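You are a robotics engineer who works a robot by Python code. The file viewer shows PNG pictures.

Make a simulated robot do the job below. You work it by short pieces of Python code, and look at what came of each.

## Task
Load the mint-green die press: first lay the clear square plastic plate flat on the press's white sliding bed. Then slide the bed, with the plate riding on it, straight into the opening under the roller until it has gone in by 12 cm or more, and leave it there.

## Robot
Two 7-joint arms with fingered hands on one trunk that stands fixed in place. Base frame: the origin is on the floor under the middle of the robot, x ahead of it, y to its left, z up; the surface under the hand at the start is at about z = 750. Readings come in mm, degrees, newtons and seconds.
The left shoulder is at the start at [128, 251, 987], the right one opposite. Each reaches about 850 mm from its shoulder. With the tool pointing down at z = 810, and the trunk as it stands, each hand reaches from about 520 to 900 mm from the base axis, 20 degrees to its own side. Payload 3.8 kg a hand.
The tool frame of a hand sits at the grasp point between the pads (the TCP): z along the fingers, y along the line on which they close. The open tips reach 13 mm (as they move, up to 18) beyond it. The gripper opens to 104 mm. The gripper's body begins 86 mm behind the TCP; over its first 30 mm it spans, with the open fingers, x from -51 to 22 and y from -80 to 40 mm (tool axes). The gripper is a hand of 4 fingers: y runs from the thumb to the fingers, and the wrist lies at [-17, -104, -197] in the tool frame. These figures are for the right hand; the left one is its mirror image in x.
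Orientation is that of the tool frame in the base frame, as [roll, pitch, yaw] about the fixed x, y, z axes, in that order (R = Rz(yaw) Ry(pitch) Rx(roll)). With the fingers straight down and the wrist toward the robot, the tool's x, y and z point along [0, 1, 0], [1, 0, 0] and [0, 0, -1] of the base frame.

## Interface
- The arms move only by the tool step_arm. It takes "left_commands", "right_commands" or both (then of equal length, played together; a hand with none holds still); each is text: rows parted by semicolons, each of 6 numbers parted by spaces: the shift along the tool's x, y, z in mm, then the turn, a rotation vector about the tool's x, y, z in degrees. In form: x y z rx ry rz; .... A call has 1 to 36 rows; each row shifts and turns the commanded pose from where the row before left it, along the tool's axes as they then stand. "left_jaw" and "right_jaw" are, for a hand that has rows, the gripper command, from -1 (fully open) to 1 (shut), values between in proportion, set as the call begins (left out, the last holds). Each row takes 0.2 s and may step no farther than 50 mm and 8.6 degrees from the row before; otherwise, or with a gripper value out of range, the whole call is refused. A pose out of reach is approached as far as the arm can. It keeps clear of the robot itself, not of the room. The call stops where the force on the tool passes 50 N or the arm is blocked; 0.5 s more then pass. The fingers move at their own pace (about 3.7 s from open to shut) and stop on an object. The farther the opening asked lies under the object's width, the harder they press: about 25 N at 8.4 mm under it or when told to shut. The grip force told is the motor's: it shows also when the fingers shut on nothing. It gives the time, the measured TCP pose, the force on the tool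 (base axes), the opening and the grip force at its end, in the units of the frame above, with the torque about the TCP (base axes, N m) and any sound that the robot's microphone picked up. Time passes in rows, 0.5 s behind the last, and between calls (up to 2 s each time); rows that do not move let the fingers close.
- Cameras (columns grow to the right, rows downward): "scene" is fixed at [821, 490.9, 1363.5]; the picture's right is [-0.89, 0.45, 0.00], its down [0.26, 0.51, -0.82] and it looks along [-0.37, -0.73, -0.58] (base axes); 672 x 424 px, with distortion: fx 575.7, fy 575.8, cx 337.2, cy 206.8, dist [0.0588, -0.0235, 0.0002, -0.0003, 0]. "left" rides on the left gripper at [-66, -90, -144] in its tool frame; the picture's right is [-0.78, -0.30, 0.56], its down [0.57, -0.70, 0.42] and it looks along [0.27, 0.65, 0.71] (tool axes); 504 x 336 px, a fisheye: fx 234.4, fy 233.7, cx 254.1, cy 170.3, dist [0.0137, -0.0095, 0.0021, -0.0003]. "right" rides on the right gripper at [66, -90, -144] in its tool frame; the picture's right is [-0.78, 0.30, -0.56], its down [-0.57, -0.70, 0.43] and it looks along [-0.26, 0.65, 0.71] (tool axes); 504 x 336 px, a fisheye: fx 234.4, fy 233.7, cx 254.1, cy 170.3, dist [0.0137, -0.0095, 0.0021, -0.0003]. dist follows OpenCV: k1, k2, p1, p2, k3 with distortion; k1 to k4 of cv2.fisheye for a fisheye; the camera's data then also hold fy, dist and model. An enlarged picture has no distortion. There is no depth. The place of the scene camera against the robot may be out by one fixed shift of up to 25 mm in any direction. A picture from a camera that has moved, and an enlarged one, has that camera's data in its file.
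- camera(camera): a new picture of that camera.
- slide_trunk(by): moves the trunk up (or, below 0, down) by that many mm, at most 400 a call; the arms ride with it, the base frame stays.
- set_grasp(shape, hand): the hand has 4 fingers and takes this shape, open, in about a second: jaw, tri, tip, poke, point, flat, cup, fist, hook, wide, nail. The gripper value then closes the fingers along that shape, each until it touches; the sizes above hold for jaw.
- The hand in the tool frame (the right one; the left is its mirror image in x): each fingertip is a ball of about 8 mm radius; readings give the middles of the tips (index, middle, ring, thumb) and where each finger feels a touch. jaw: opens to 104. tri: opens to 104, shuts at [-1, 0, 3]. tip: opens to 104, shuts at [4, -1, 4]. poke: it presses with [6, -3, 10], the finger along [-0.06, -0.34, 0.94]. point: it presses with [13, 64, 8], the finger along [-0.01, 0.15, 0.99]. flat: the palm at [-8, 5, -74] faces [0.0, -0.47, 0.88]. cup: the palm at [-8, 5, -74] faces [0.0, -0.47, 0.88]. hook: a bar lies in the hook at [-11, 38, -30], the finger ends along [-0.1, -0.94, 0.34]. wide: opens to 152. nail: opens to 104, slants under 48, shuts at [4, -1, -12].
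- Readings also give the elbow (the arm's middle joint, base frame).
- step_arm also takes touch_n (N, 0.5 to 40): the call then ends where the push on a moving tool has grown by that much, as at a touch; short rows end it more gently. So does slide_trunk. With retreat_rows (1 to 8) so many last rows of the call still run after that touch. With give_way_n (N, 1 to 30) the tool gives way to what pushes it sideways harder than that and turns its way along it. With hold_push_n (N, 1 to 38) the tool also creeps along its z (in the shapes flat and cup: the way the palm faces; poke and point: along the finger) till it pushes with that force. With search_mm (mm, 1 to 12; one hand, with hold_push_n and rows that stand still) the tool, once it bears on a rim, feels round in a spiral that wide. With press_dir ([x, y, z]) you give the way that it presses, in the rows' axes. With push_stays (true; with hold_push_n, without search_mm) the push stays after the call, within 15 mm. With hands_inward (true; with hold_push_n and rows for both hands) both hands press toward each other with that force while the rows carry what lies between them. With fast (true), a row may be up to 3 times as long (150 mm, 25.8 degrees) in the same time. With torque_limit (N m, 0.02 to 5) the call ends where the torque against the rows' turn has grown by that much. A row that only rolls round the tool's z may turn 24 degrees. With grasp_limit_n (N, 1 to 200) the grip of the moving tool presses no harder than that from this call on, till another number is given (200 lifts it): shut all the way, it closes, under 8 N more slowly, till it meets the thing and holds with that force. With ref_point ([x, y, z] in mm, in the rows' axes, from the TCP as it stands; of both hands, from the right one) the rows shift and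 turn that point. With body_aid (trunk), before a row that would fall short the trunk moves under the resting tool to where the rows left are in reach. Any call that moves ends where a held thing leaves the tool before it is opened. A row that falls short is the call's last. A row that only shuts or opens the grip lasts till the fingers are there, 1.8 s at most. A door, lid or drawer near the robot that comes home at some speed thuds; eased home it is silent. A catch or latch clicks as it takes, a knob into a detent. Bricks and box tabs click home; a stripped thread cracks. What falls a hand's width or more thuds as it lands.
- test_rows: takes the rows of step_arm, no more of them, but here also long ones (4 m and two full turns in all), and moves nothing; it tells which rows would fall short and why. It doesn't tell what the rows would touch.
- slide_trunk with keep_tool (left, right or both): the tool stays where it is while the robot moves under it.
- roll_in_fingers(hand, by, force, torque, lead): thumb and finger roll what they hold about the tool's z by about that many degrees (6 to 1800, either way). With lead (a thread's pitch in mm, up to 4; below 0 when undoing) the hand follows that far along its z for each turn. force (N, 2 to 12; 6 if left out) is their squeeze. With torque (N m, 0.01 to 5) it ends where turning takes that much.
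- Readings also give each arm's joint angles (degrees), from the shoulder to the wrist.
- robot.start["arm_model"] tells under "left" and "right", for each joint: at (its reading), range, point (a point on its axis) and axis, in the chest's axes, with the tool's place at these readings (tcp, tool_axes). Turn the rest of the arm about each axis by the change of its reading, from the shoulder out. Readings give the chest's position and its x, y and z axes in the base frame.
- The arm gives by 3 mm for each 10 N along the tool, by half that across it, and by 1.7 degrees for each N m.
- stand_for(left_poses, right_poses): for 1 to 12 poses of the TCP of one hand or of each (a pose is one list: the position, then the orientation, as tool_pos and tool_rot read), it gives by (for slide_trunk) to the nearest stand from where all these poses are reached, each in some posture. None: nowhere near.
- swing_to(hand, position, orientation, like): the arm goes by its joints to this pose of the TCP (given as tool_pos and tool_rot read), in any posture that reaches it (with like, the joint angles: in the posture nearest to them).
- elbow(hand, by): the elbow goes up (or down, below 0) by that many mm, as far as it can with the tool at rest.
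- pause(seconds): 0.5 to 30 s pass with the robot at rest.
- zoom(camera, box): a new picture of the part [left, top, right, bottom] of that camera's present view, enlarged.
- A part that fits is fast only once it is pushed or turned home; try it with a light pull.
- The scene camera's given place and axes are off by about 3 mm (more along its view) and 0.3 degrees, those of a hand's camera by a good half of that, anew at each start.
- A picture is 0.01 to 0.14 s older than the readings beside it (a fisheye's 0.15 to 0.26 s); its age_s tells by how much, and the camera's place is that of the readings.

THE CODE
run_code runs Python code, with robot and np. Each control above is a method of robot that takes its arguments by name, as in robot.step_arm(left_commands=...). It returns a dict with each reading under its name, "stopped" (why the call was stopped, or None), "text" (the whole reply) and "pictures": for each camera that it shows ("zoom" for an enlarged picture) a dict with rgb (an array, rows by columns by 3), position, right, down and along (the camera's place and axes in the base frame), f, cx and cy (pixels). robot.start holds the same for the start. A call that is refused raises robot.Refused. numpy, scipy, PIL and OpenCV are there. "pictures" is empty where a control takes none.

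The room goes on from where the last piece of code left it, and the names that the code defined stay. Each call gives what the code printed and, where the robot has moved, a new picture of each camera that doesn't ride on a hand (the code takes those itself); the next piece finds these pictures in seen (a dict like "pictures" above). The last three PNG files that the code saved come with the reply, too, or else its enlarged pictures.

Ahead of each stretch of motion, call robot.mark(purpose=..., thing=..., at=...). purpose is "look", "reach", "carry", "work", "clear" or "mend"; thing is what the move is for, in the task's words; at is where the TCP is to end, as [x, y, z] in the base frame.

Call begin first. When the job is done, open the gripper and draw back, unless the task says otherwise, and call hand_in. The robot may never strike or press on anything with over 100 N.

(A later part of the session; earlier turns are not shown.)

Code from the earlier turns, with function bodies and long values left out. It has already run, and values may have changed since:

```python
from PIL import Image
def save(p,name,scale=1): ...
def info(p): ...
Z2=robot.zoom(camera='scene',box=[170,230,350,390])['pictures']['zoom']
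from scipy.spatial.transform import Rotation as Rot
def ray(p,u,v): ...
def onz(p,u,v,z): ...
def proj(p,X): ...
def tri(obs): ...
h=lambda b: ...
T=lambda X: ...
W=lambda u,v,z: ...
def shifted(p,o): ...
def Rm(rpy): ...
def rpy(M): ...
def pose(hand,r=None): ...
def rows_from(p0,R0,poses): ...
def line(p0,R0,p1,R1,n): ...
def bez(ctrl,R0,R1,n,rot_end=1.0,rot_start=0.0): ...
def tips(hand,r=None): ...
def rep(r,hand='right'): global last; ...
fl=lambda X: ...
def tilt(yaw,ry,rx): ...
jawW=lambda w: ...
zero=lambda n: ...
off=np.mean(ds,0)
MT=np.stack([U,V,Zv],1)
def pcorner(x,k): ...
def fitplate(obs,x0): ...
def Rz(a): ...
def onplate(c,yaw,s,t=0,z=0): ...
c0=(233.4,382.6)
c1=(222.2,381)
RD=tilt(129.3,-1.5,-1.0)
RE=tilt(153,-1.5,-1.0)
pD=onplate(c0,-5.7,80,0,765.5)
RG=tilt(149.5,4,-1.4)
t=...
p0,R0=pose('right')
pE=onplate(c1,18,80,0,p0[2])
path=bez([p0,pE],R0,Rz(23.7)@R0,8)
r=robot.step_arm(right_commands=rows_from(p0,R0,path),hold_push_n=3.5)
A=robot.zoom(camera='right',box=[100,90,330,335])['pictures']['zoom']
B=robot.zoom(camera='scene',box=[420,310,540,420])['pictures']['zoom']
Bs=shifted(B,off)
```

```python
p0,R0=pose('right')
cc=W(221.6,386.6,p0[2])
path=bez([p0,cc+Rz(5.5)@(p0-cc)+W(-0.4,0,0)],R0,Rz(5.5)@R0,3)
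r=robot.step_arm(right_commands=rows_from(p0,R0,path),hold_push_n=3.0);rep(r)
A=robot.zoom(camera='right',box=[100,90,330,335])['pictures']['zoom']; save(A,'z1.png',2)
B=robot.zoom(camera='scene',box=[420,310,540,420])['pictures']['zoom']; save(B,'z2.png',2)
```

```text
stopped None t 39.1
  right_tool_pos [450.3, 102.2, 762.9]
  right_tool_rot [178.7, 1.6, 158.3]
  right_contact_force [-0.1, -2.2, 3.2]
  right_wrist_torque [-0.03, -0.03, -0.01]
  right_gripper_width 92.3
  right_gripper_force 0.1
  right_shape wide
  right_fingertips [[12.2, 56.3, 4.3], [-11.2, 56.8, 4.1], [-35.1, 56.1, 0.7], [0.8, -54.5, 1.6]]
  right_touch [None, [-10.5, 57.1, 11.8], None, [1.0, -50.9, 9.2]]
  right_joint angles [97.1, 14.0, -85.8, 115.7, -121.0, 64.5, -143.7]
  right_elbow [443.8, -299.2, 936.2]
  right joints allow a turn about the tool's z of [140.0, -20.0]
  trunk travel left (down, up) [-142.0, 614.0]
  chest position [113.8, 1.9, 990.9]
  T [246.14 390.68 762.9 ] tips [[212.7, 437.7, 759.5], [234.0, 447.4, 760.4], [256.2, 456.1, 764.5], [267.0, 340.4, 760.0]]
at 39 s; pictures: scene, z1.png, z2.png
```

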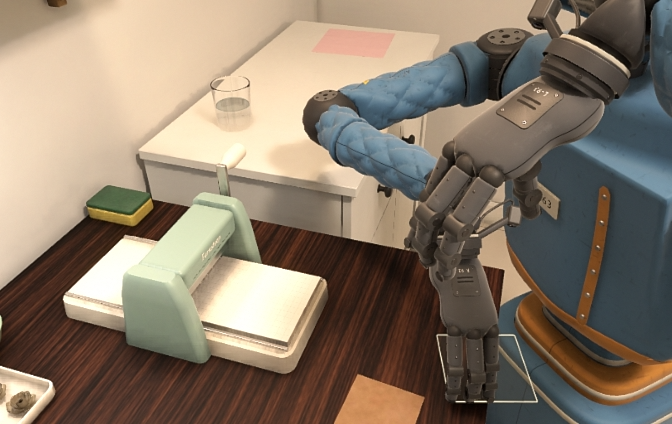

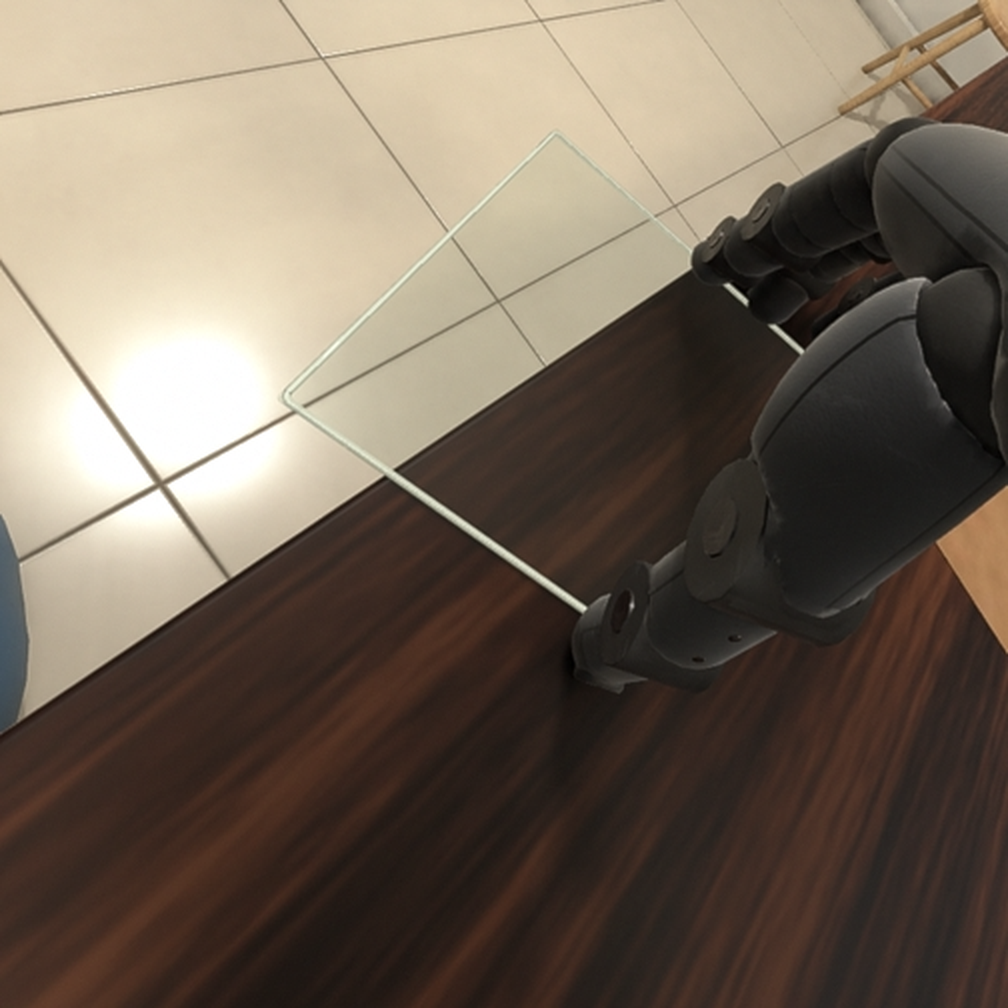

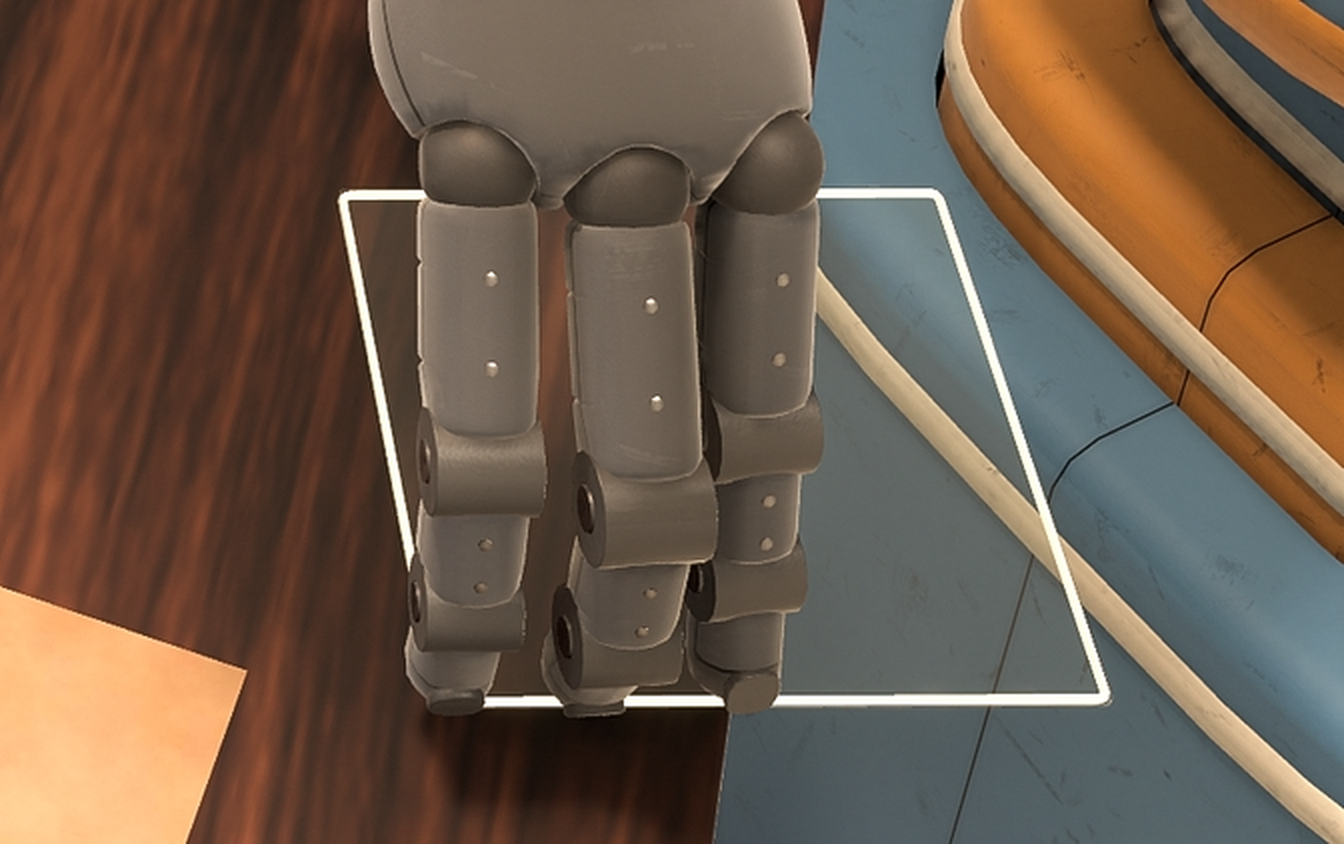

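```python
Bs=shifted(B,off)
x=fitplate([(A,'NL',h((556,133))),(A,'NR',h((285,396))),(Bs,'FR',h((343,196))),(Bs,'NR',h((936,193))),(Bs,'NL',h((1107,698)))],[225,375,751,0,0,15])
print([T(onz(A,*h(q),752.5)) for q in [(556,133),(285,396)]],[T(onz(Bs,*h(q),751)) for q in [(1107,698),(936,193),(343,196)]])
print('edge',[T(onz(A,*h(q),750.0)) for q in [(688,272),(390,473),(5,732)]])
c2=(x[0]-0.5,x[1]-2.5);yw=x[5]
for rel in (-2,-3.5):
    RG=tilt(135+yw+rel,3,-1.4);pG=onplate(c2,yw,16.5,0,753.2)
    for t in ([12,59,3.5],[-11,61,4],[-35,60,0],[0,-61,0.6]):
        X=T(pG+RG@np.array(t));loc=Rz(-yw)@(X-np.array([*c2,0]))
        print(rel,X,'s',round(loc[0]+55,1),'t',round(loc[1],1))
```

```text
plate [222.56 390.53 749.89   0.41   0.2   18.29] rms 0.531204565469289 {'NL': [154.1, 425.0, 750.5], 'NR': [188.1, 322.1, 749.7], 'FR': [291.0, 356.1, 749.3], 'FL': [257.0, 459.0, 750.1]}
[array([153.9 , 423.34, 752.5 ]), array([187.51, 320.9 , 752.5 ])] [array([154.92, 426.05, 751.  ]), array([189.15, 323.54, 751.  ]), array([291.39, 357.7 , 751.  ])]
edge [array([211.19, 437.15, 750.  ]), array([211.43, 329.14, 750.  ]), array([211.48, 267.21, 750.  ])]
-2 [157.33 429.25 751.77] s 6.5 t 59.5
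-2 [178.79 437.62 750.12] s 29.5 t 60.7
-2 [202.3  443.35 752.83] s 53.6 t 58.7
-2 [202.5  317.4  751.11] s 14.3 t -60.9
-3.5 [158.73 429.97 751.77] s 8.0 t 59.7
-3.5 [180.4  437.78 750.12] s 31.1 t 60.3
-3.5 [204.06 442.89 752.83] s 55.1 t 57.7
-3.5 [200.96 316.97 751.11] s 12.7 t -60.8
at 39 s; pictures: none, as the robot has not moved
```

```python
p0,R0=pose('right')
RG=tilt(135+yw-2.8,3,-1.4);pG=onplate(c2,yw,16.3,0,753.2)
robot.mark(purpose='reach',thing='clear square plastic plate',at=fl(pG))
pH=pG+W(0,0,11)
path=[(p0+W(0,0,4),R0)]+bez([p0+W(0,0,4),p0+W(0,0,11),pH+W(0,0,10),pH],R0,RG,6,0.9)
r=robot.step_arm(right_commands=rows_from(p0,R0,path),right_jaw=jawW(117));rep(r)
A=robot.zoom(camera='right',box=[170,120,340,335])['pictures']['zoom']; save(A,'z1.png',2)
B=robot.zoom(camera='scene',box=[430,310,550,420])['pictures']['zoom']; save(B,'z2.png',2)
```

```text
stopped None t 41.8
  right_tool_pos [396.8, 135.9, 763.3]
  right_tool_rot [179.0, -2.8, 150.7]
  right_contact_force [0.0, 0.5, 0.6]
  right_wrist_torque [0.02, 0.01, 0.0]
  right_gripper_width 117.5
  right_gripper_force 0.0
  right_shape wide
  right_fingertips [[13.1, 65.2, -1.0], [-11.2, 67.0, -0.4], [-35.6, 67.1, -4.0], [-0.3, -66.5, -2.9]]
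  right_joint angles [95.4, 6.5, -86.1, 119.4, -127.5, 72.2, -125.2]
  right_elbow [444.9, -256.7, 923.9]
  right joints allow a turn about the tool's z of [100.0, -30.0]
  trunk travel left (down, up) [-142.0, 614.0]
  chest position [114.0, 2.2, 990.9]
  T [184.48 376.68 763.3 ] tips [[154.4, 435.9, 766.1], [177.2, 444.2, 764.3], [200.8, 450.9, 766.7], [202.9, 312.7, 765.0]]
at 42 s; pictures: scene, z1.png, z2.png
```

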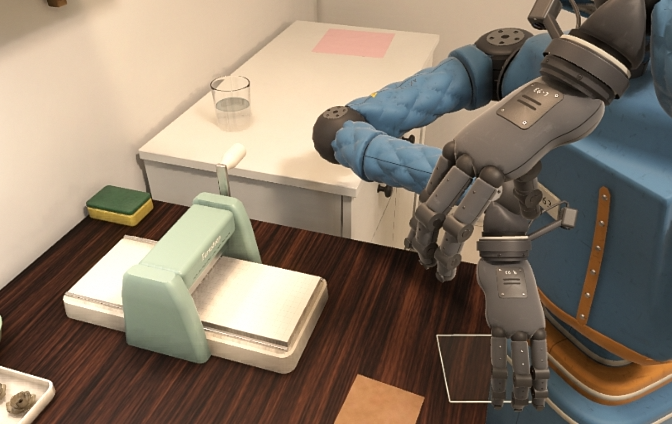

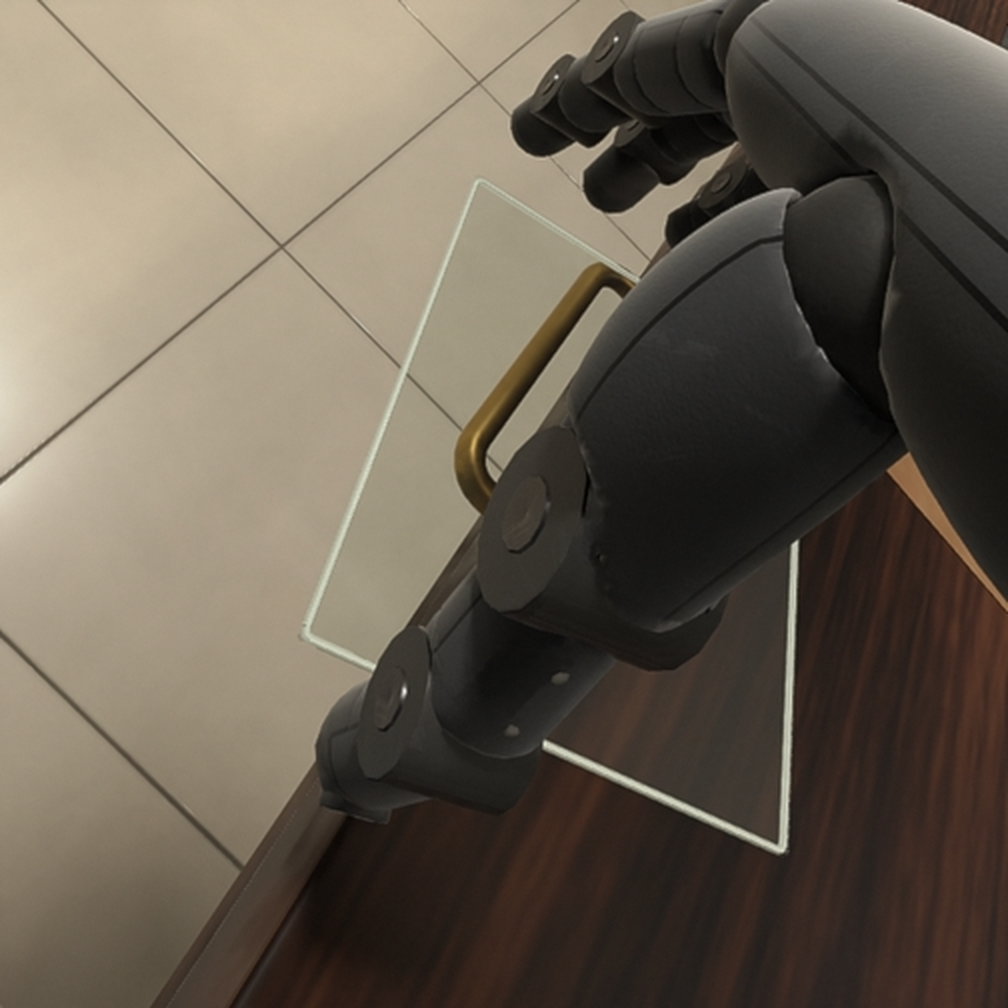

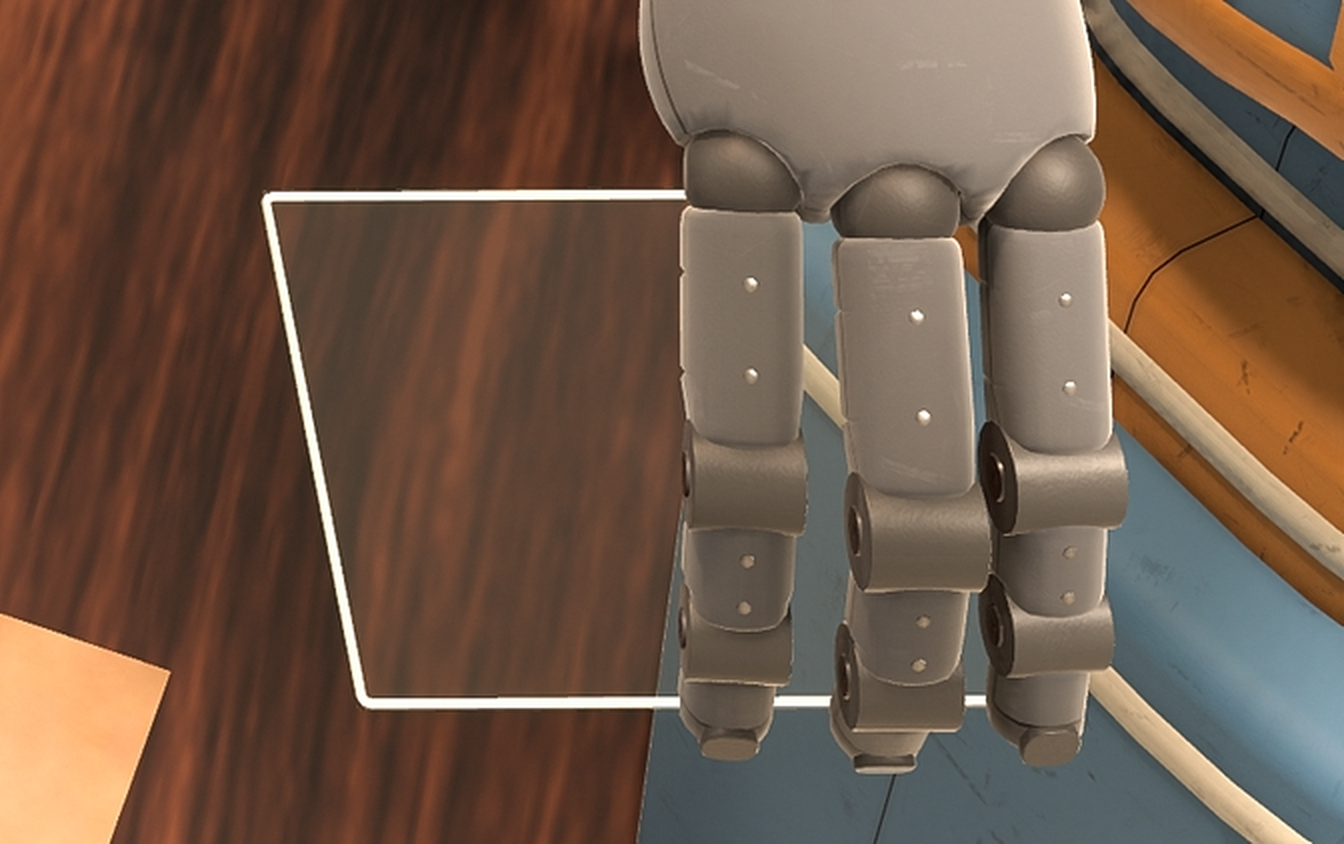

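```python
Bs=shifted(B,off)
x=fitplate([(A,'NL',h((480,183))),(A,'NR',h((306,635))),(A,'FR',h((783,849))),(Bs,'FR',h((267,198))),(Bs,'FL',h((364,703)))],[225,375,751,0,0,15])
print([T(onz(A,*h(q),752.0)) for q in [(480,183),(306,635),(783,849)]])
print('edge',[T(onz(A,*h(q),750.0)) for q in [(343,828),(232,1000)]])
for t in tips('right'):
    print(t,proj(Bs,W(*t))*2,proj(Bs,W(t[0],t[1],752))*2,proj(A,W(*t))*2)
for n,o in dict(index=[(A,*h((537,129))),(Bs,*h((1037,712)))],middle=[(A,*h((613,184))),(Bs,*h((879,722)))]).items():
    X,e=tri(o);print(n,T(X),e)
print(T(onz(A,*h((368,757)),765)),T(onz(Bs,*h((727,712)),766)))
```

```text
plate [223.8  391.77 751.47  -0.01   0.31  18.52] rms 0.5290386760173678 {'NL': [155.2, 425.9, 751.8], 'NR': [189.6, 323.2, 751.8], 'FR': [292.4, 357.6, 751.2], 'FL': [258.0, 460.4, 751.2]}
[array([156.33, 425.84, 752.  ]), array([189.52, 322.84, 752.  ]), array([292.8 , 357.15, 752.  ])]
edge [array([213.33, 306.93, 750.  ]), array([212.59, 282.7 , 750.  ])]
[154.35 435.9  766.08] [[1050.26  689.31]] [[1032.62  744.5 ]] [[524.37 127.74]]
[177.2  444.21 764.32] [[895.77 700.54]] [[881.86 748.79]] [[599.32 181.73]]
[200.82 450.89 766.73] [[741.63 685.72]] [[726.85 743.49]] [[679.61 230.39]]
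[202.86 312.72 765.02] [[799.84  78.94]] [[787.96 128.86]] [[357.12 743.74]]
index [156.36 440.06 765.17] [0.2, 0.2]
middle [179.86 448.38 763.61] [0.4, 0.4]
[205.3  312.48 765.  ] [202.62 455.89 766.  ]
at 42 s; pictures: none, as the robot has not moved
```

```python
p0,R0=pose('right')
RG=tilt(149.9,3,-1.4);pG=W(184.4,377.0,753.0)
path=bez([p0,pG],R0,RG,4)
r=robot.step_arm(right_commands=rows_from(p0,R0,path),touch_n=2.5);rep(r)
A=robot.zoom(camera='right',box=[170,120,340,335])['pictures']['zoom']; save(A,'z0.png',2)
if r['stopped'] is None and not any(r.get('right_touch') or []) and abs(r['right_tool_pos'][2]-753)<1.3:
    r=robot.step_arm(right_commands=zero(3),right_jaw=jawW(88),grasp_limit_n=12);rep(r)
    A=robot.zoom(camera='right',box=[170,120,340,335])['pictures']['zoom']; save(A,'z1.png',2)
    B=robot.zoom(camera='scene',box=[430,310,550,420])['pictures']['zoom']; save(B,'z2.png',2)
```

```text
stopped stopped in row 4 (right hand): the force on the tool changed by as much as was asked; the commanded pose now lies on the row's line, as far along as the tool got t 43.3
  right_tool_pos [396.7, 135.8, 756.7]
  right_tool_rot [178.5, -2.8, 150.2]
  right_contact_force [0.5, -0.4, 0.7]
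  right_wrist_torque [0.01, -0.03, 0.01]
  right_gripper_width 118.0
  right_gripper_force 0.1
  right_shape wide
  right_fingertips [[13.1, 65.2, -1.0], [-11.2, 67.0, -0.4], [-35.6, 67.1, -4.0], [-0.3, -66.5, -2.9]]
  right_joint angles [94.5, 6.7, -87.0, 119.4, -129.2, 71.7, -124.6]
  right_elbow [444.2, -259.5, 919.4]
  right joints allow a turn about the tool's z of [100.0, -30.0]
  trunk travel left (down, up) [-142.0, 614.0]
  chest position [114.0, 2.2, 990.9]
  stopped in row 4 (right hand) the force on the tool changed by as much as was asked; the commanded pose now lies on the row's line, as far along as the tool got
  T [184.48 376.53 756.7 ] tips [[154.9, 436.0, 760.0], [177.8, 444.1, 758.3], [201.5, 450.6, 760.7], [202.3, 312.4, 757.8]]
at 43 s; pictures: scene, z0.png
```

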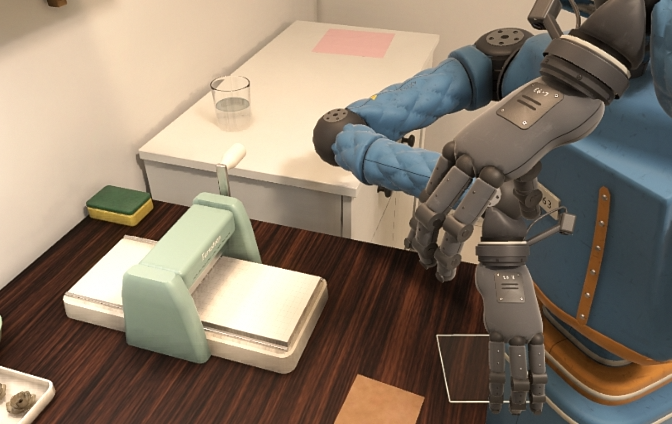

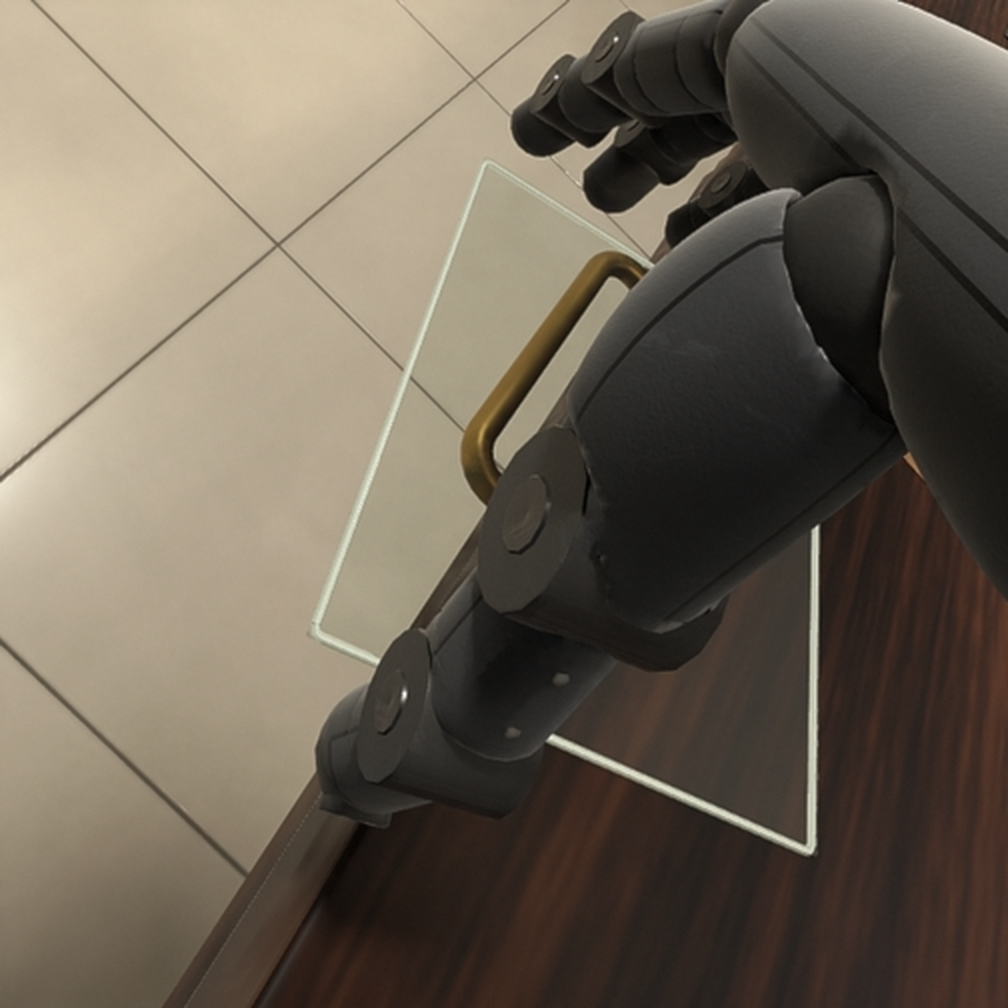

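```python
from PIL import ImageDraw
C=robot.zoom(camera='right',box=[200,275,255,330])['pictures']['zoom']
im=Image.fromarray((255*(C['rgb']/255.)**0.7).astype(np.uint8)).resize((1008,1008),Image.LANCZOS);d=ImageDraw.Draw(im)
for uu in (205,210,215):
    q=proj(C,[W(uu,290,750),W(uu,330,750)])*2;d.line([tuple(q[0]),tuple(q[1])],fill=(0,255,0));d.text(tuple(q[0]),str(uu))
im.save('z1.png')
print(T(onz(A,*h((388,826)),751)),T(onz(A,*h((325,806)),751)),[T(onz(A,*h(q),750.0)) for q in [(356,828),(240,1000)]])
```

```text
[213.8  310.96 751.  ] [203.65 307.08 751.  ] [array([209.94, 308.04, 750.  ]), array([208.21, 284.34, 750.  ])]
at 43 s; pictures: z1.png
```

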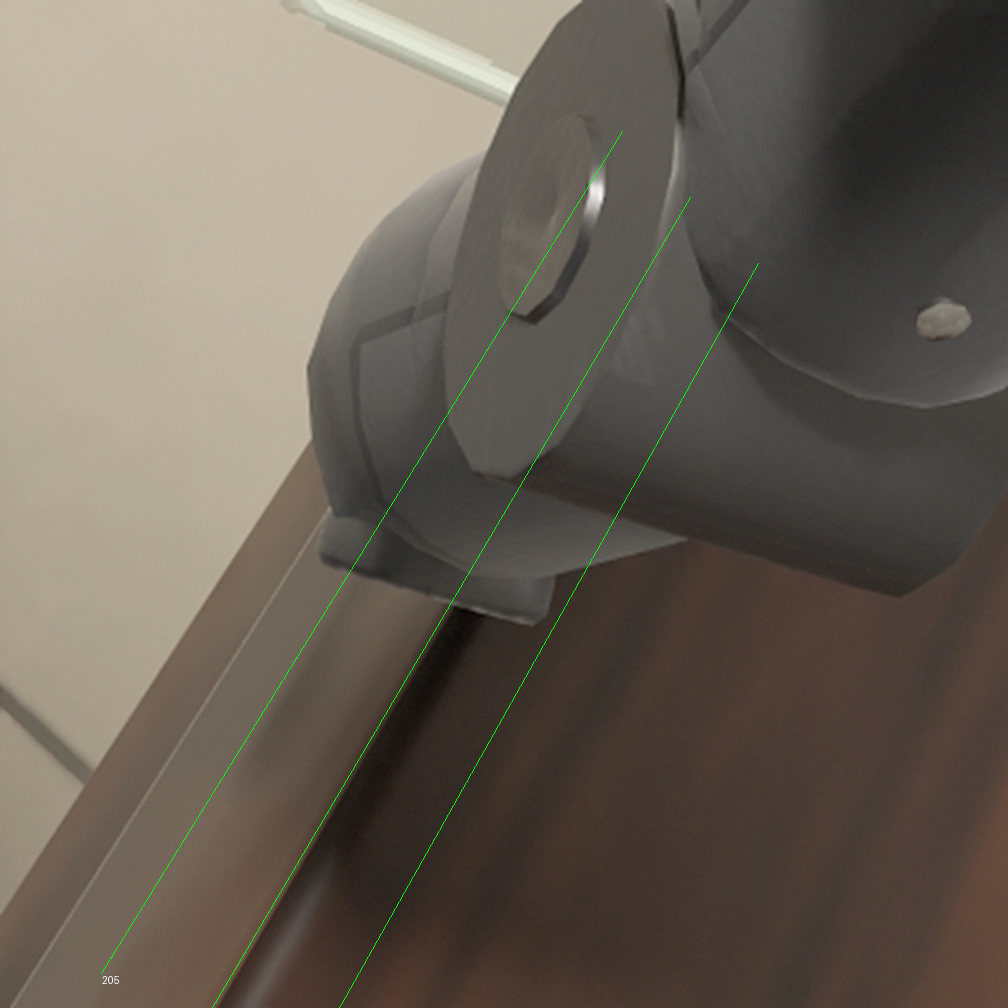

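```python
p0,R0=pose('right')
RG=tilt(149.1,3,-1.4);pG=W(183.2,376.4,753.0)
path=line(p0,R0,pG+W(0,0,4.2),RG,2)+line(pG+W(0,0,4.2),RG,pG,RG,3)
r=robot.step_arm(right_commands=rows_from(p0,R0,path),right_jaw=jawW(113),touch_n=2.5);rep(r)
A=robot.zoom(camera='right',box=[170,120,340,335])['pictures']['zoom']; save(A,'z0.png',2)
if r['stopped'] is None and not any(r.get('right_touch') or []) and abs(r['right_tool_pos'][2]-753)<1.3:
    r=robot.step_arm(right_commands=zero(3),right_jaw=jawW(88),grasp_limit_n=12);rep(r)
    A=robot.zoom(camera='right',box=[170,120,340,335])['pictures']['zoom']; save(A,'z1.png',2)
    B=robot.zoom(camera='scene',box=[430,310,550,420])['pictures']['zoom']; save(B,'z2.png',2)
```

```text
stopped None t 44.6
  right_tool_pos [395.6, 136.2, 752.7]
  right_tool_rot [178.8, -3.6, 149.1]
  right_contact_force [0.2, 0.5, 0.1]
  right_wrist_torque [-0.01, 0.02, -0.02]
  right_gripper_width 114.5
  right_gripper_force 0.1
  right_shape wide
  right_fingertips [[12.9, 62.7, 0.7], [-10.6, 64.5, 0.1], [-34.5, 65.5, -2.7], [0.0, -66.4, -1.7]]
  right_joint angles [93.9, 6.5, -87.3, 119.3, -130.1, 72.0, -123.2]
  right_elbow [445.9, -258.5, 916.6]
  right joints allow a turn about the tool's z of [100.0, -30.0]
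  trunk travel left (down, up) [-142.0, 614.0]
  chest position [114.0, 2.2, 990.9]
  T [183.42 376.04 752.7 ] tips [[155.7, 433.7, 754.1], [178.0, 441.2, 753.3], [201.1, 447.9, 754.6], [199.6, 311.6, 753.0]]
stopped None t 45.9
  right_tool_pos [396.2, 135.8, 753.0]
  right_tool_rot [179.1, -3.5, 148.9]
  right_contact_force [0.3, 0.6, 1.1]
  right_mean force [0.0, 0.25, 0.56]
  right_wrist_torque [-0.11, 0.03, -0.02]
  right_gripper_width 108.7
  right_gripper_force 12.3
  right_shape wide
  right_fingertips [[11.9, 60.4, 2.3], [-11.2, 61.3, 2.8], [-35.2, 63.2, -0.5], [-0.4, -61.9, 0.6]]
  right_touch [[11.4, 54.8, 2.4], [-12.1, 56.0, 3.4], [-35.2, 57.2, -1.3], [-0.4, -55.0, -0.3]]
  right_joint angles [94.0, 6.4, -87.2, 119.2, -129.8, 72.1, -123.3]
  right_elbow [443.8, -258.8, 914.8]
  right joints allow a turn about the tool's z of [100.0, -30.0]
  trunk travel left (down, up) [-142.0, 614.0]
  chest position [113.9, 2.3, 990.9]
  T [184.13 376.18 753.  ] tips [[158.0, 432.0, 752.4], [180.1, 438.4, 750.5], [203.1, 446.0, 752.3], [199.3, 316.2, 751.4]]
at 46 s; pictures: scene, z0.png, z1.png, z2.png
```

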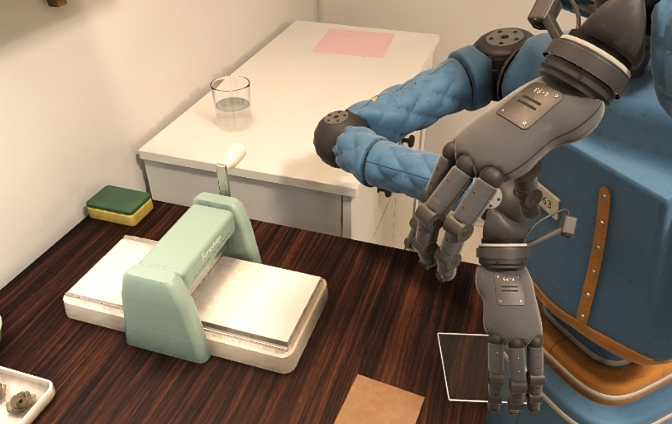

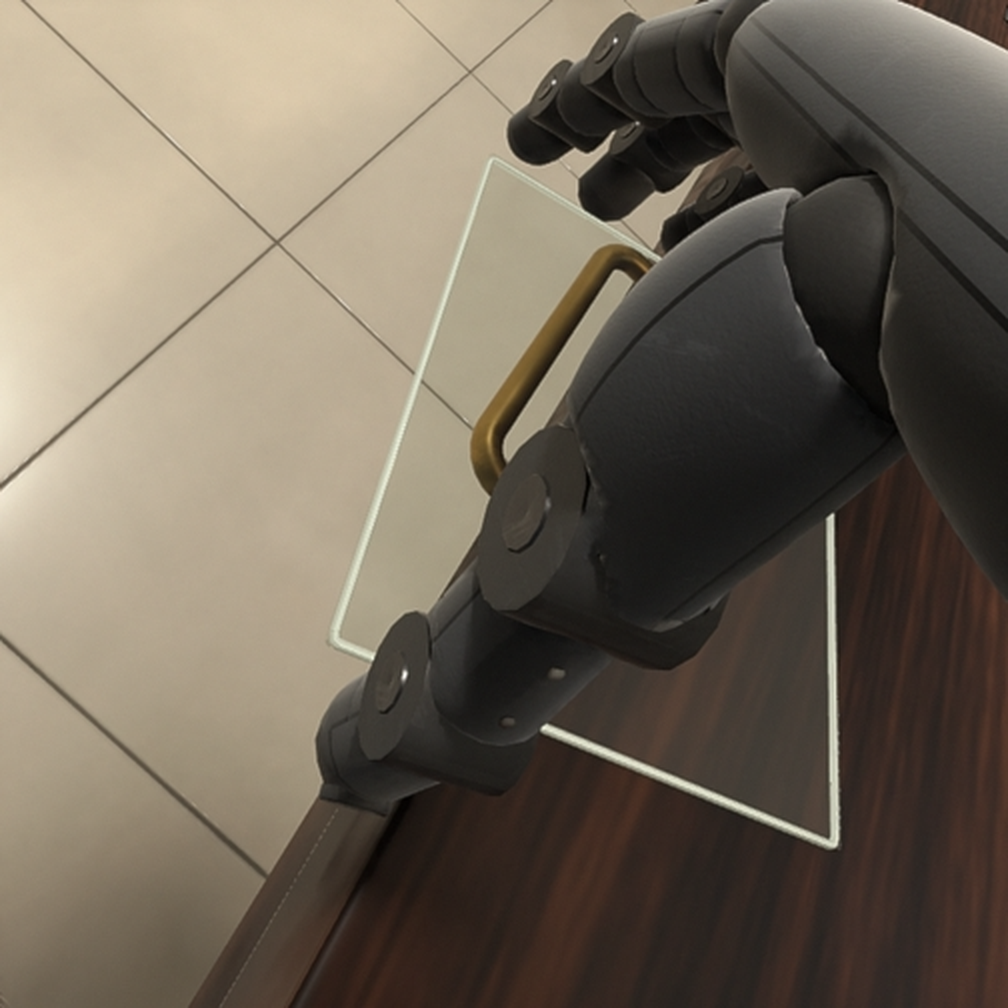

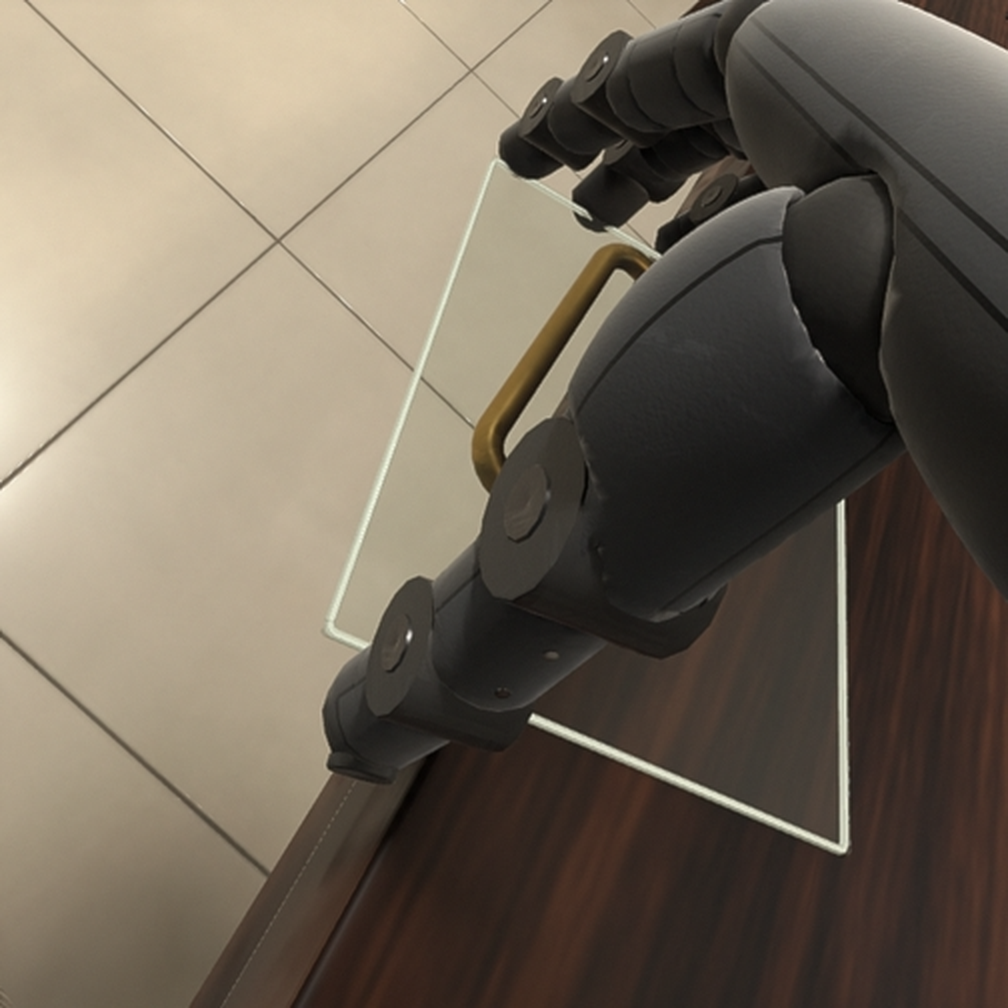

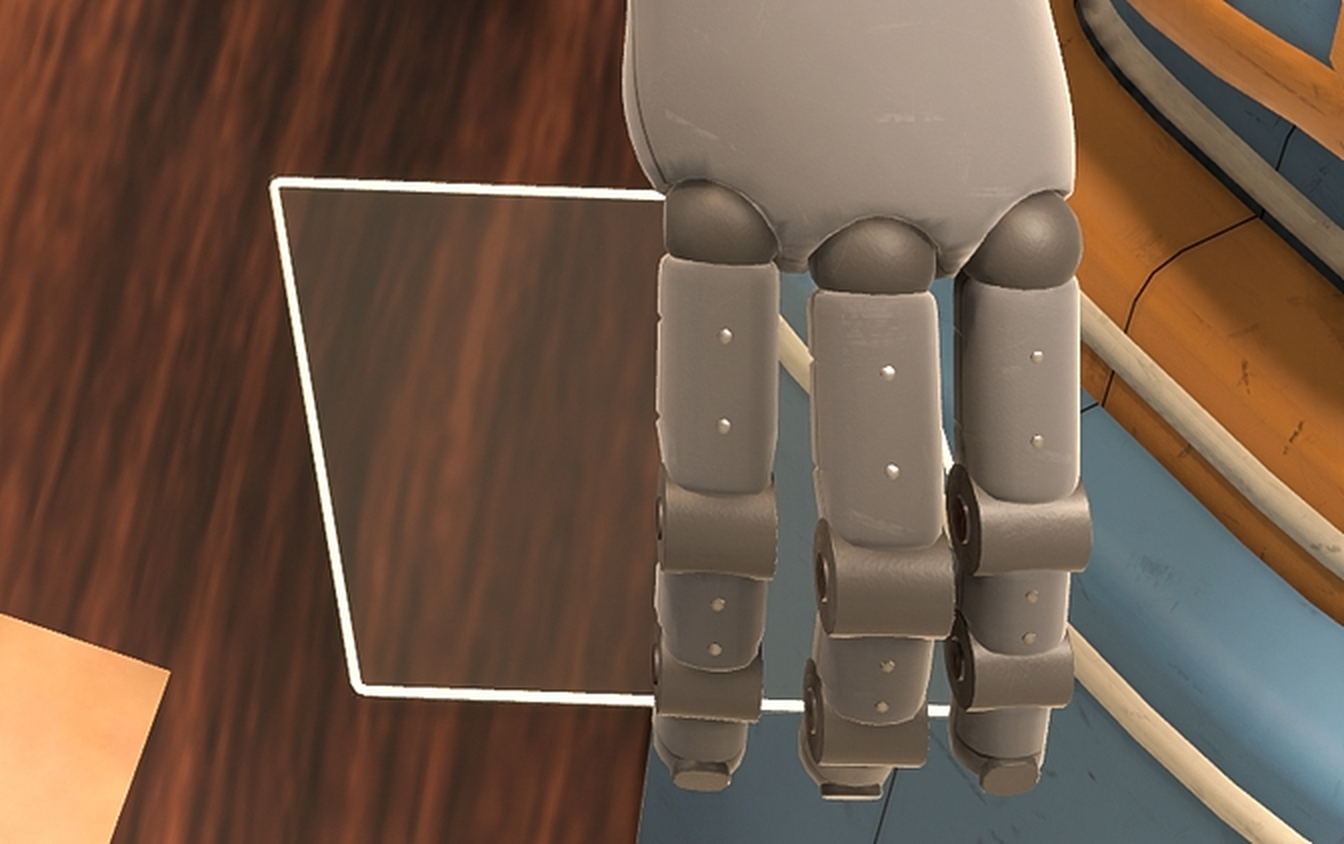

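```python
Bs=shifted(B,off)
xg=fitplate([(A,'NL',h((498,162))),(A,'NR',h((329,630))),(A,'FR',h((843,849))),(Bs,'FR',h((275,183))),(Bs,'FL',h((358,690)))],[225,375,751,0,0,15])
pg,Rg=pose('right');Ag=A
p0,R0=pose('right')
robot.mark(purpose='carry',thing='clear square plastic plate',at=fl(W(505,399,800)))
path=line(p0,R0,p0+W(0,0,12),R0,3)+[(p0+W(3,0,18),R0),(p0+W(14,0,22),Rz(-1)@R0),(p0+W(32,0,24),Rz(-2.5)@R0),(p0+W(48,0,25),Rz(-4)@R0),(p0+W(56,0,26),Rz(-5)@R0)]
r=robot.step_arm(right_commands=rows_from(p0,R0,path));rep(r)
A=robot.zoom(camera='right',box=[170,120,340,335])['pictures']['zoom']; save(A,'z1.png',2)
B=robot.zoom(camera='scene',box=[385,290,505,400])['pictures']['zoom']; save(B,'z2.png',2)
```

```text
plate [222.96 391.13 751.31  -0.12  -1.65  17.22] rms 0.42520410435440936 {'NL': [155.2, 426.9, 749.6], 'NR': [187.3, 323.3, 749.9], 'FR': [290.8, 355.4, 753.0], 'FL': [258.7, 458.9, 752.8]}
stopped None t 48.0
  right_tool_pos [436.3, 95.3, 778.6]
  right_tool_rot [178.6, -3.3, 143.8]
  right_contact_force [-0.1, 1.0, -1.2]
  right_wrist_torque [0.0, 0.02, -0.05]
  right_gripper_width 98.7
  right_gripper_force 12.3
  right_shape wide
  right_fingertips [[11.9, 60.4, 2.3], [-11.2, 61.3, 2.8], [-35.2, 63.2, -0.5], [0.0, -61.4, 1.2]]
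  right_touch [[12.5, 55.2, 2.8], [-10.8, 56.1, 3.8], [-34.5, 57.3, -0.5], [1.6, -54.8, 0.0]]
  right_joint angles [96.7, 14.2, -83.6, 121.3, -125.8, 72.7, -124.3]
  right_elbow [440.9, -301.6, 934.8]
  right joints allow a turn about the tool's z of [360.0, -30.0]
  trunk travel left (down, up) [-142.0, 614.0]
  chest position [114.0, 2.1, 990.9]
  T [241.12 375.9  778.6 ] tips [[220.1, 433.8, 778.5], [242.7, 438.2, 776.7], [266.3, 443.7, 778.6], [250.4, 315.2, 775.9]]
at 48 s; pictures: scene, z1.png, z2.png
```

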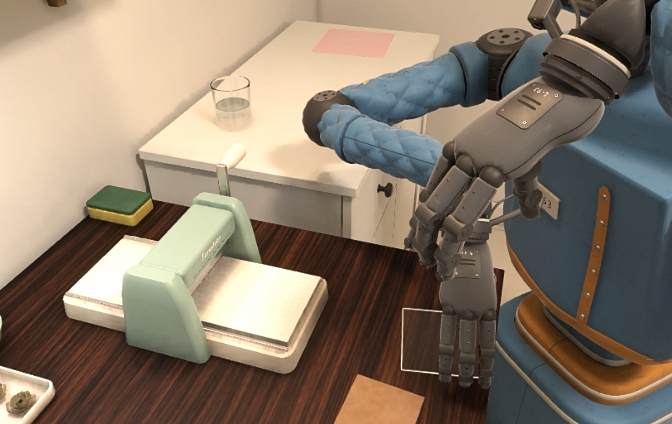

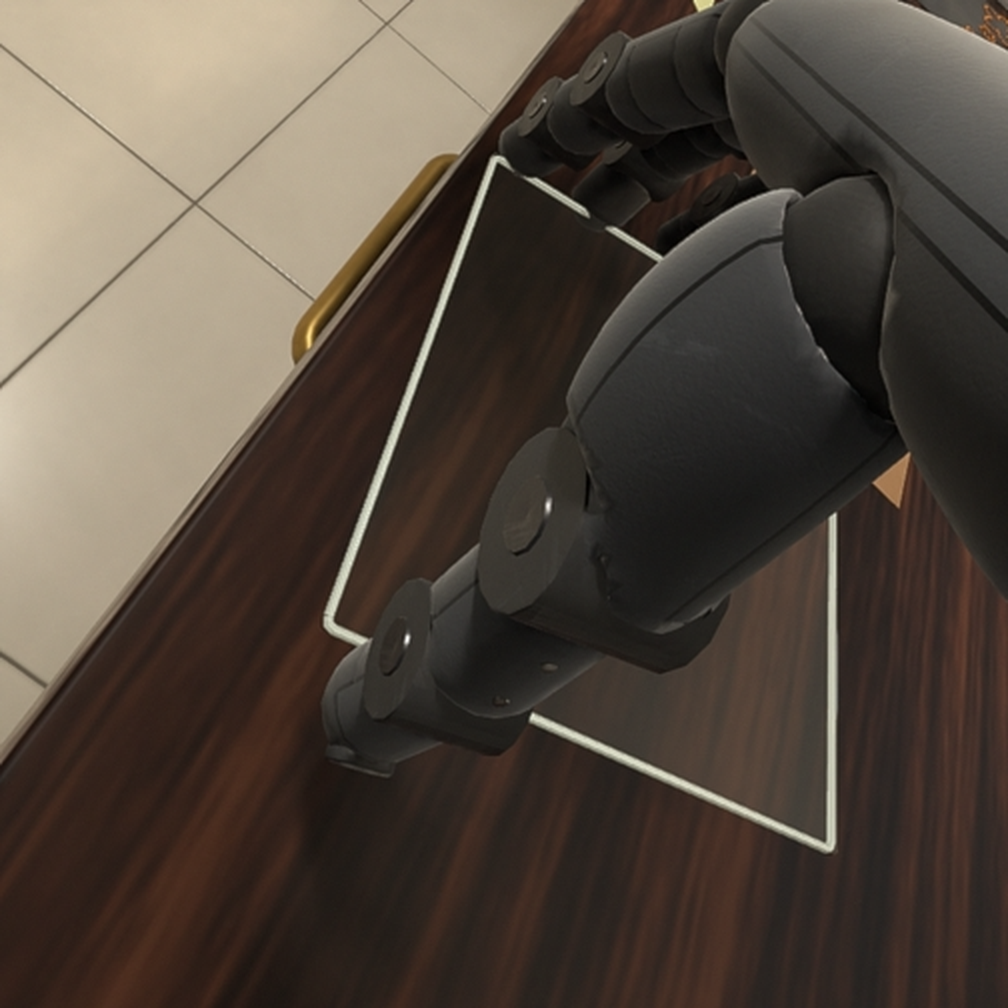

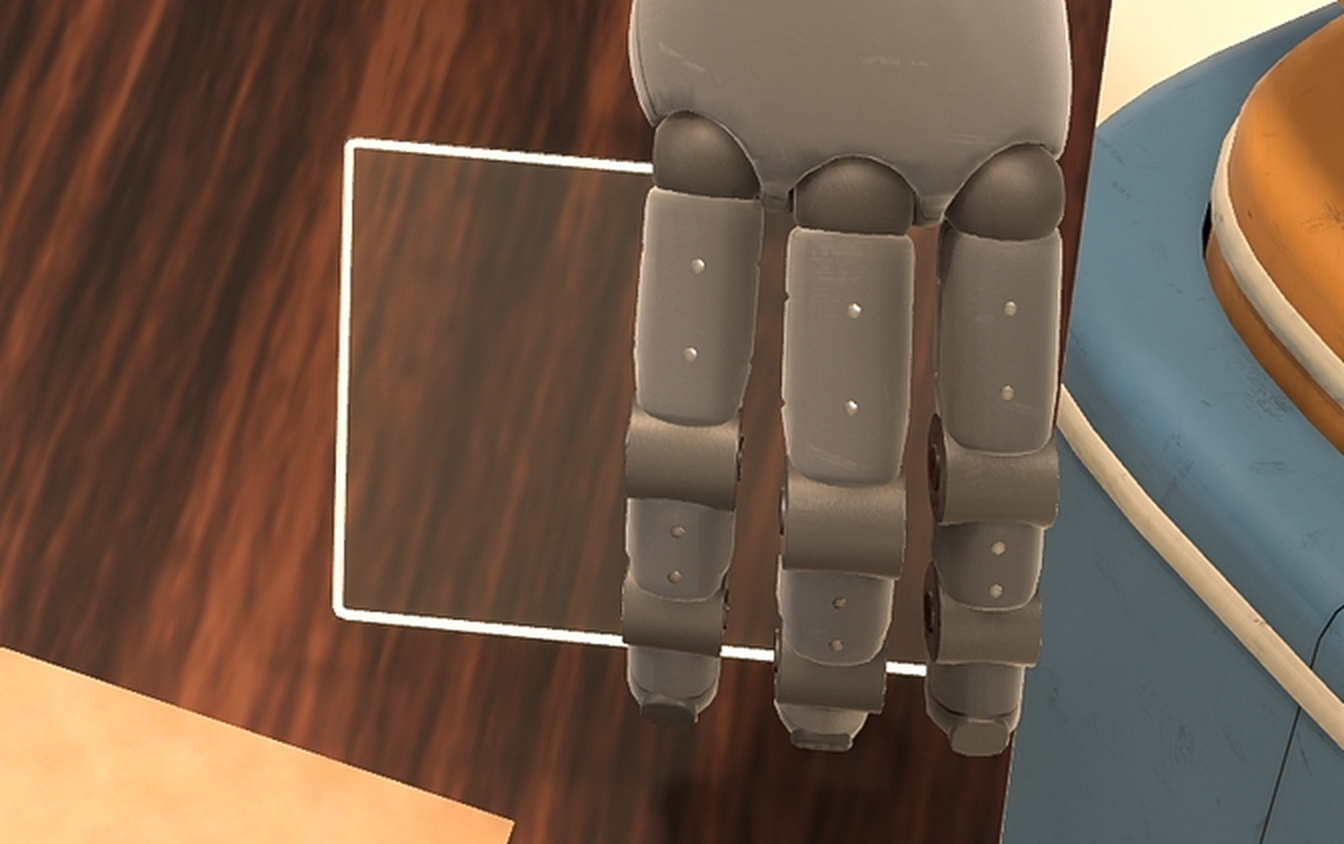

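```python
Bs=shifted(B,off)
xh=fitplate([(A,'NL',h((498,160))),(A,'NR',h((329,625))),(A,'FR',h((829,847))),(Bs,'FR',h((350,144))),(Bs,'FL',h((338,612)))],[280,385,776,0,0,12])
ph,Rh=pose('right')
Z2s=shifted(Z2,off)
for z in (789,791):
    print([T(onz(Z2s,*q,z)) for q in [(412,297),(496,126),(233,69),(182,237)]])
Rp=MT@Rot.from_euler('xyz',xh[3:],degrees=True).as_matrix();cp=MT@xh[:3]
c_in=Rh.T@(cp-ph);R_in=Rh.T@Rp;print(c_in)
def hand_for(c,eul):
    Rp=MT@Rot.from_euler('xyz',eul,degrees=True).as_matrix();Rt=Rp@R_in.T
    return W(*c)-Rt@c_in,Rt
pC,RC=hand_for((543,404,812),(0,0,0));print(T(pC),rpy(RC))
for n,t in dict(cam=[66,-90,-144],wrist=[-17,-104,-197],body1=[-51,40,-86],body2=[-51,-80,-100],ring=[-45,75,0]).items(): print(n,T(pC+RC@np.array(t)))
print(robot.test_rows(right_commands=rows_from(ph,Rh,[(pC,RC)]))['text'])
```

```text
plate [280.29 387.93 776.03   0.37  -0.29  11.96] rms 0.4014554165665995 {'NL': [216.0, 429.7, 776.1], 'NR': [238.5, 323.7, 775.4], 'FR': [344.6, 346.1, 776.0], 'FL': [322.1, 452.2, 776.7]}
[array([468.65, 465.38, 789.  ]), array([470.8 , 335.65, 789.  ]), array([632.76, 336.87, 789.  ]), array([595.44, 464.74, 789.  ])]
[array([467.89, 467.01, 791.  ]), array([470.03, 337.72, 791.  ]), array([631.43, 338.94, 791.  ]), array([594.24, 466.37, 791.  ])]
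[-40.63   5.89   0.38]
[502.2  400.36 814.81] [178.98  -3.57 131.82]
cam [440.15 311.13 961.02]
wrist [ 525.31  291.43 1008.49]
body1 [560.55 435.64 898.15]
body2 [554.61 315.56 910.  ]
ring [551.29 472.73 813.33]
every row is in reach
right fingertips at the last pose, as now bent (base frame): [[674.0, -22.0, 813.0], [691.0, -37.0, 811.0], [708.0, -55.0, 813.0], [592.0, -111.0, 811.0]]
at 48 s; pictures: scene
```

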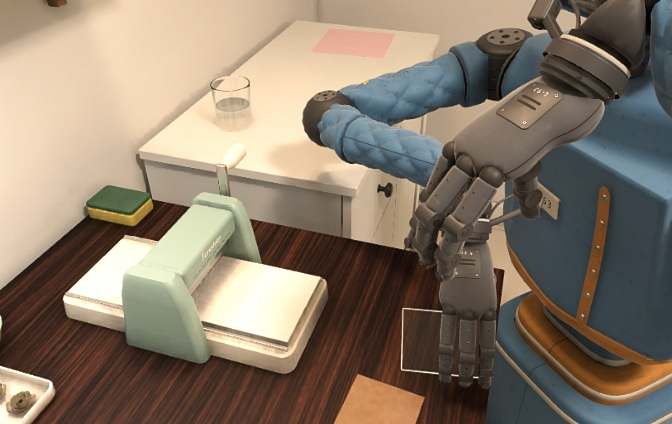

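```python
pC,RC=hand_for((546,401.5,811),(0,2,0))
path=bez([ph,ph+W(50,8,42),pC+W(-90,0,14),pC],Rh,RC,13,0.7)
print([T(p+Rq@c_in).round(0).tolist() for p,Rq in path])
r=robot.step_arm(right_commands=rows_from(ph,Rh,path));rep(r)
A=robot.zoom(camera='right',box=[140,110,340,335])['pictures']['zoom']; save(A,'z1.png',2)
B=robot.zoom(camera='scene',box=[180,235,340,365])['pictures']['zoom']; save(B,'z2.png',2)
C=robot.zoom(camera='left',box=[372,75,462,172])['pictures']['zoom']; save(C,'z3.png',2)
```

```text
[[289.0, 389.0, 782.0], [302.0, 390.0, 790.0], [321.0, 392.0, 798.0], [343.0, 393.0, 805.0], [369.0, 395.0, 810.0], [396.0, 396.0, 814.0], [423.0, 397.0, 816.0], [451.0, 398.0, 817.0], [477.0, 399.0, 817.0], [500.0, 400.0, 816.0], [520.0, 401.0, 814.0], [536.0, 401.0, 812.0], [546.0, 401.0, 811.0]]
stopped None t 51.4
  right_tool_pos [638.8, -73.4, 814.5]
  right_tool_rot [179.2, -5.7, 132.0]
  right_contact_force [1.1, 0.3, 0.4]
  right_wrist_torque [0.03, 0.03, 0.02]
  right_gripper_width 98.7
  right_gripper_force 11.6
  right_shape wide
  right_fingertips [[12.6, 58.7, 1.7], [-11.1, 61.3, 3.3], [-35.2, 63.2, -0.5], [0.0, -62.7, -0.3]]
  right_touch [[11.8, 53.9, 3.8], [-12.0, 55.2, 3.1], [-35.8, 56.9, -0.1], [0.1, -54.7, -0.1]]
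  right_joint angles [98.5, 34.7, -74.4, 96.4, -103.3, 63.9, -158.9]
  right_elbow [407.8, -408.2, 953.6]
  right joints allow a turn about the tool's z of [160.0, 0.0]
  trunk travel left (down, up) [-142.0, 614.0]
  chest position [114.4, 0.5, 990.2]
  T [503.6 399.8 814.5] tips [[494.1, 459.1, 814.9], [517.6, 460.5, 811.0], [542.0, 461.1, 812.4], [500.3, 337.2, 813.9]]
at 51 s; pictures: scene, z1.png, z2.png, z3.png
```

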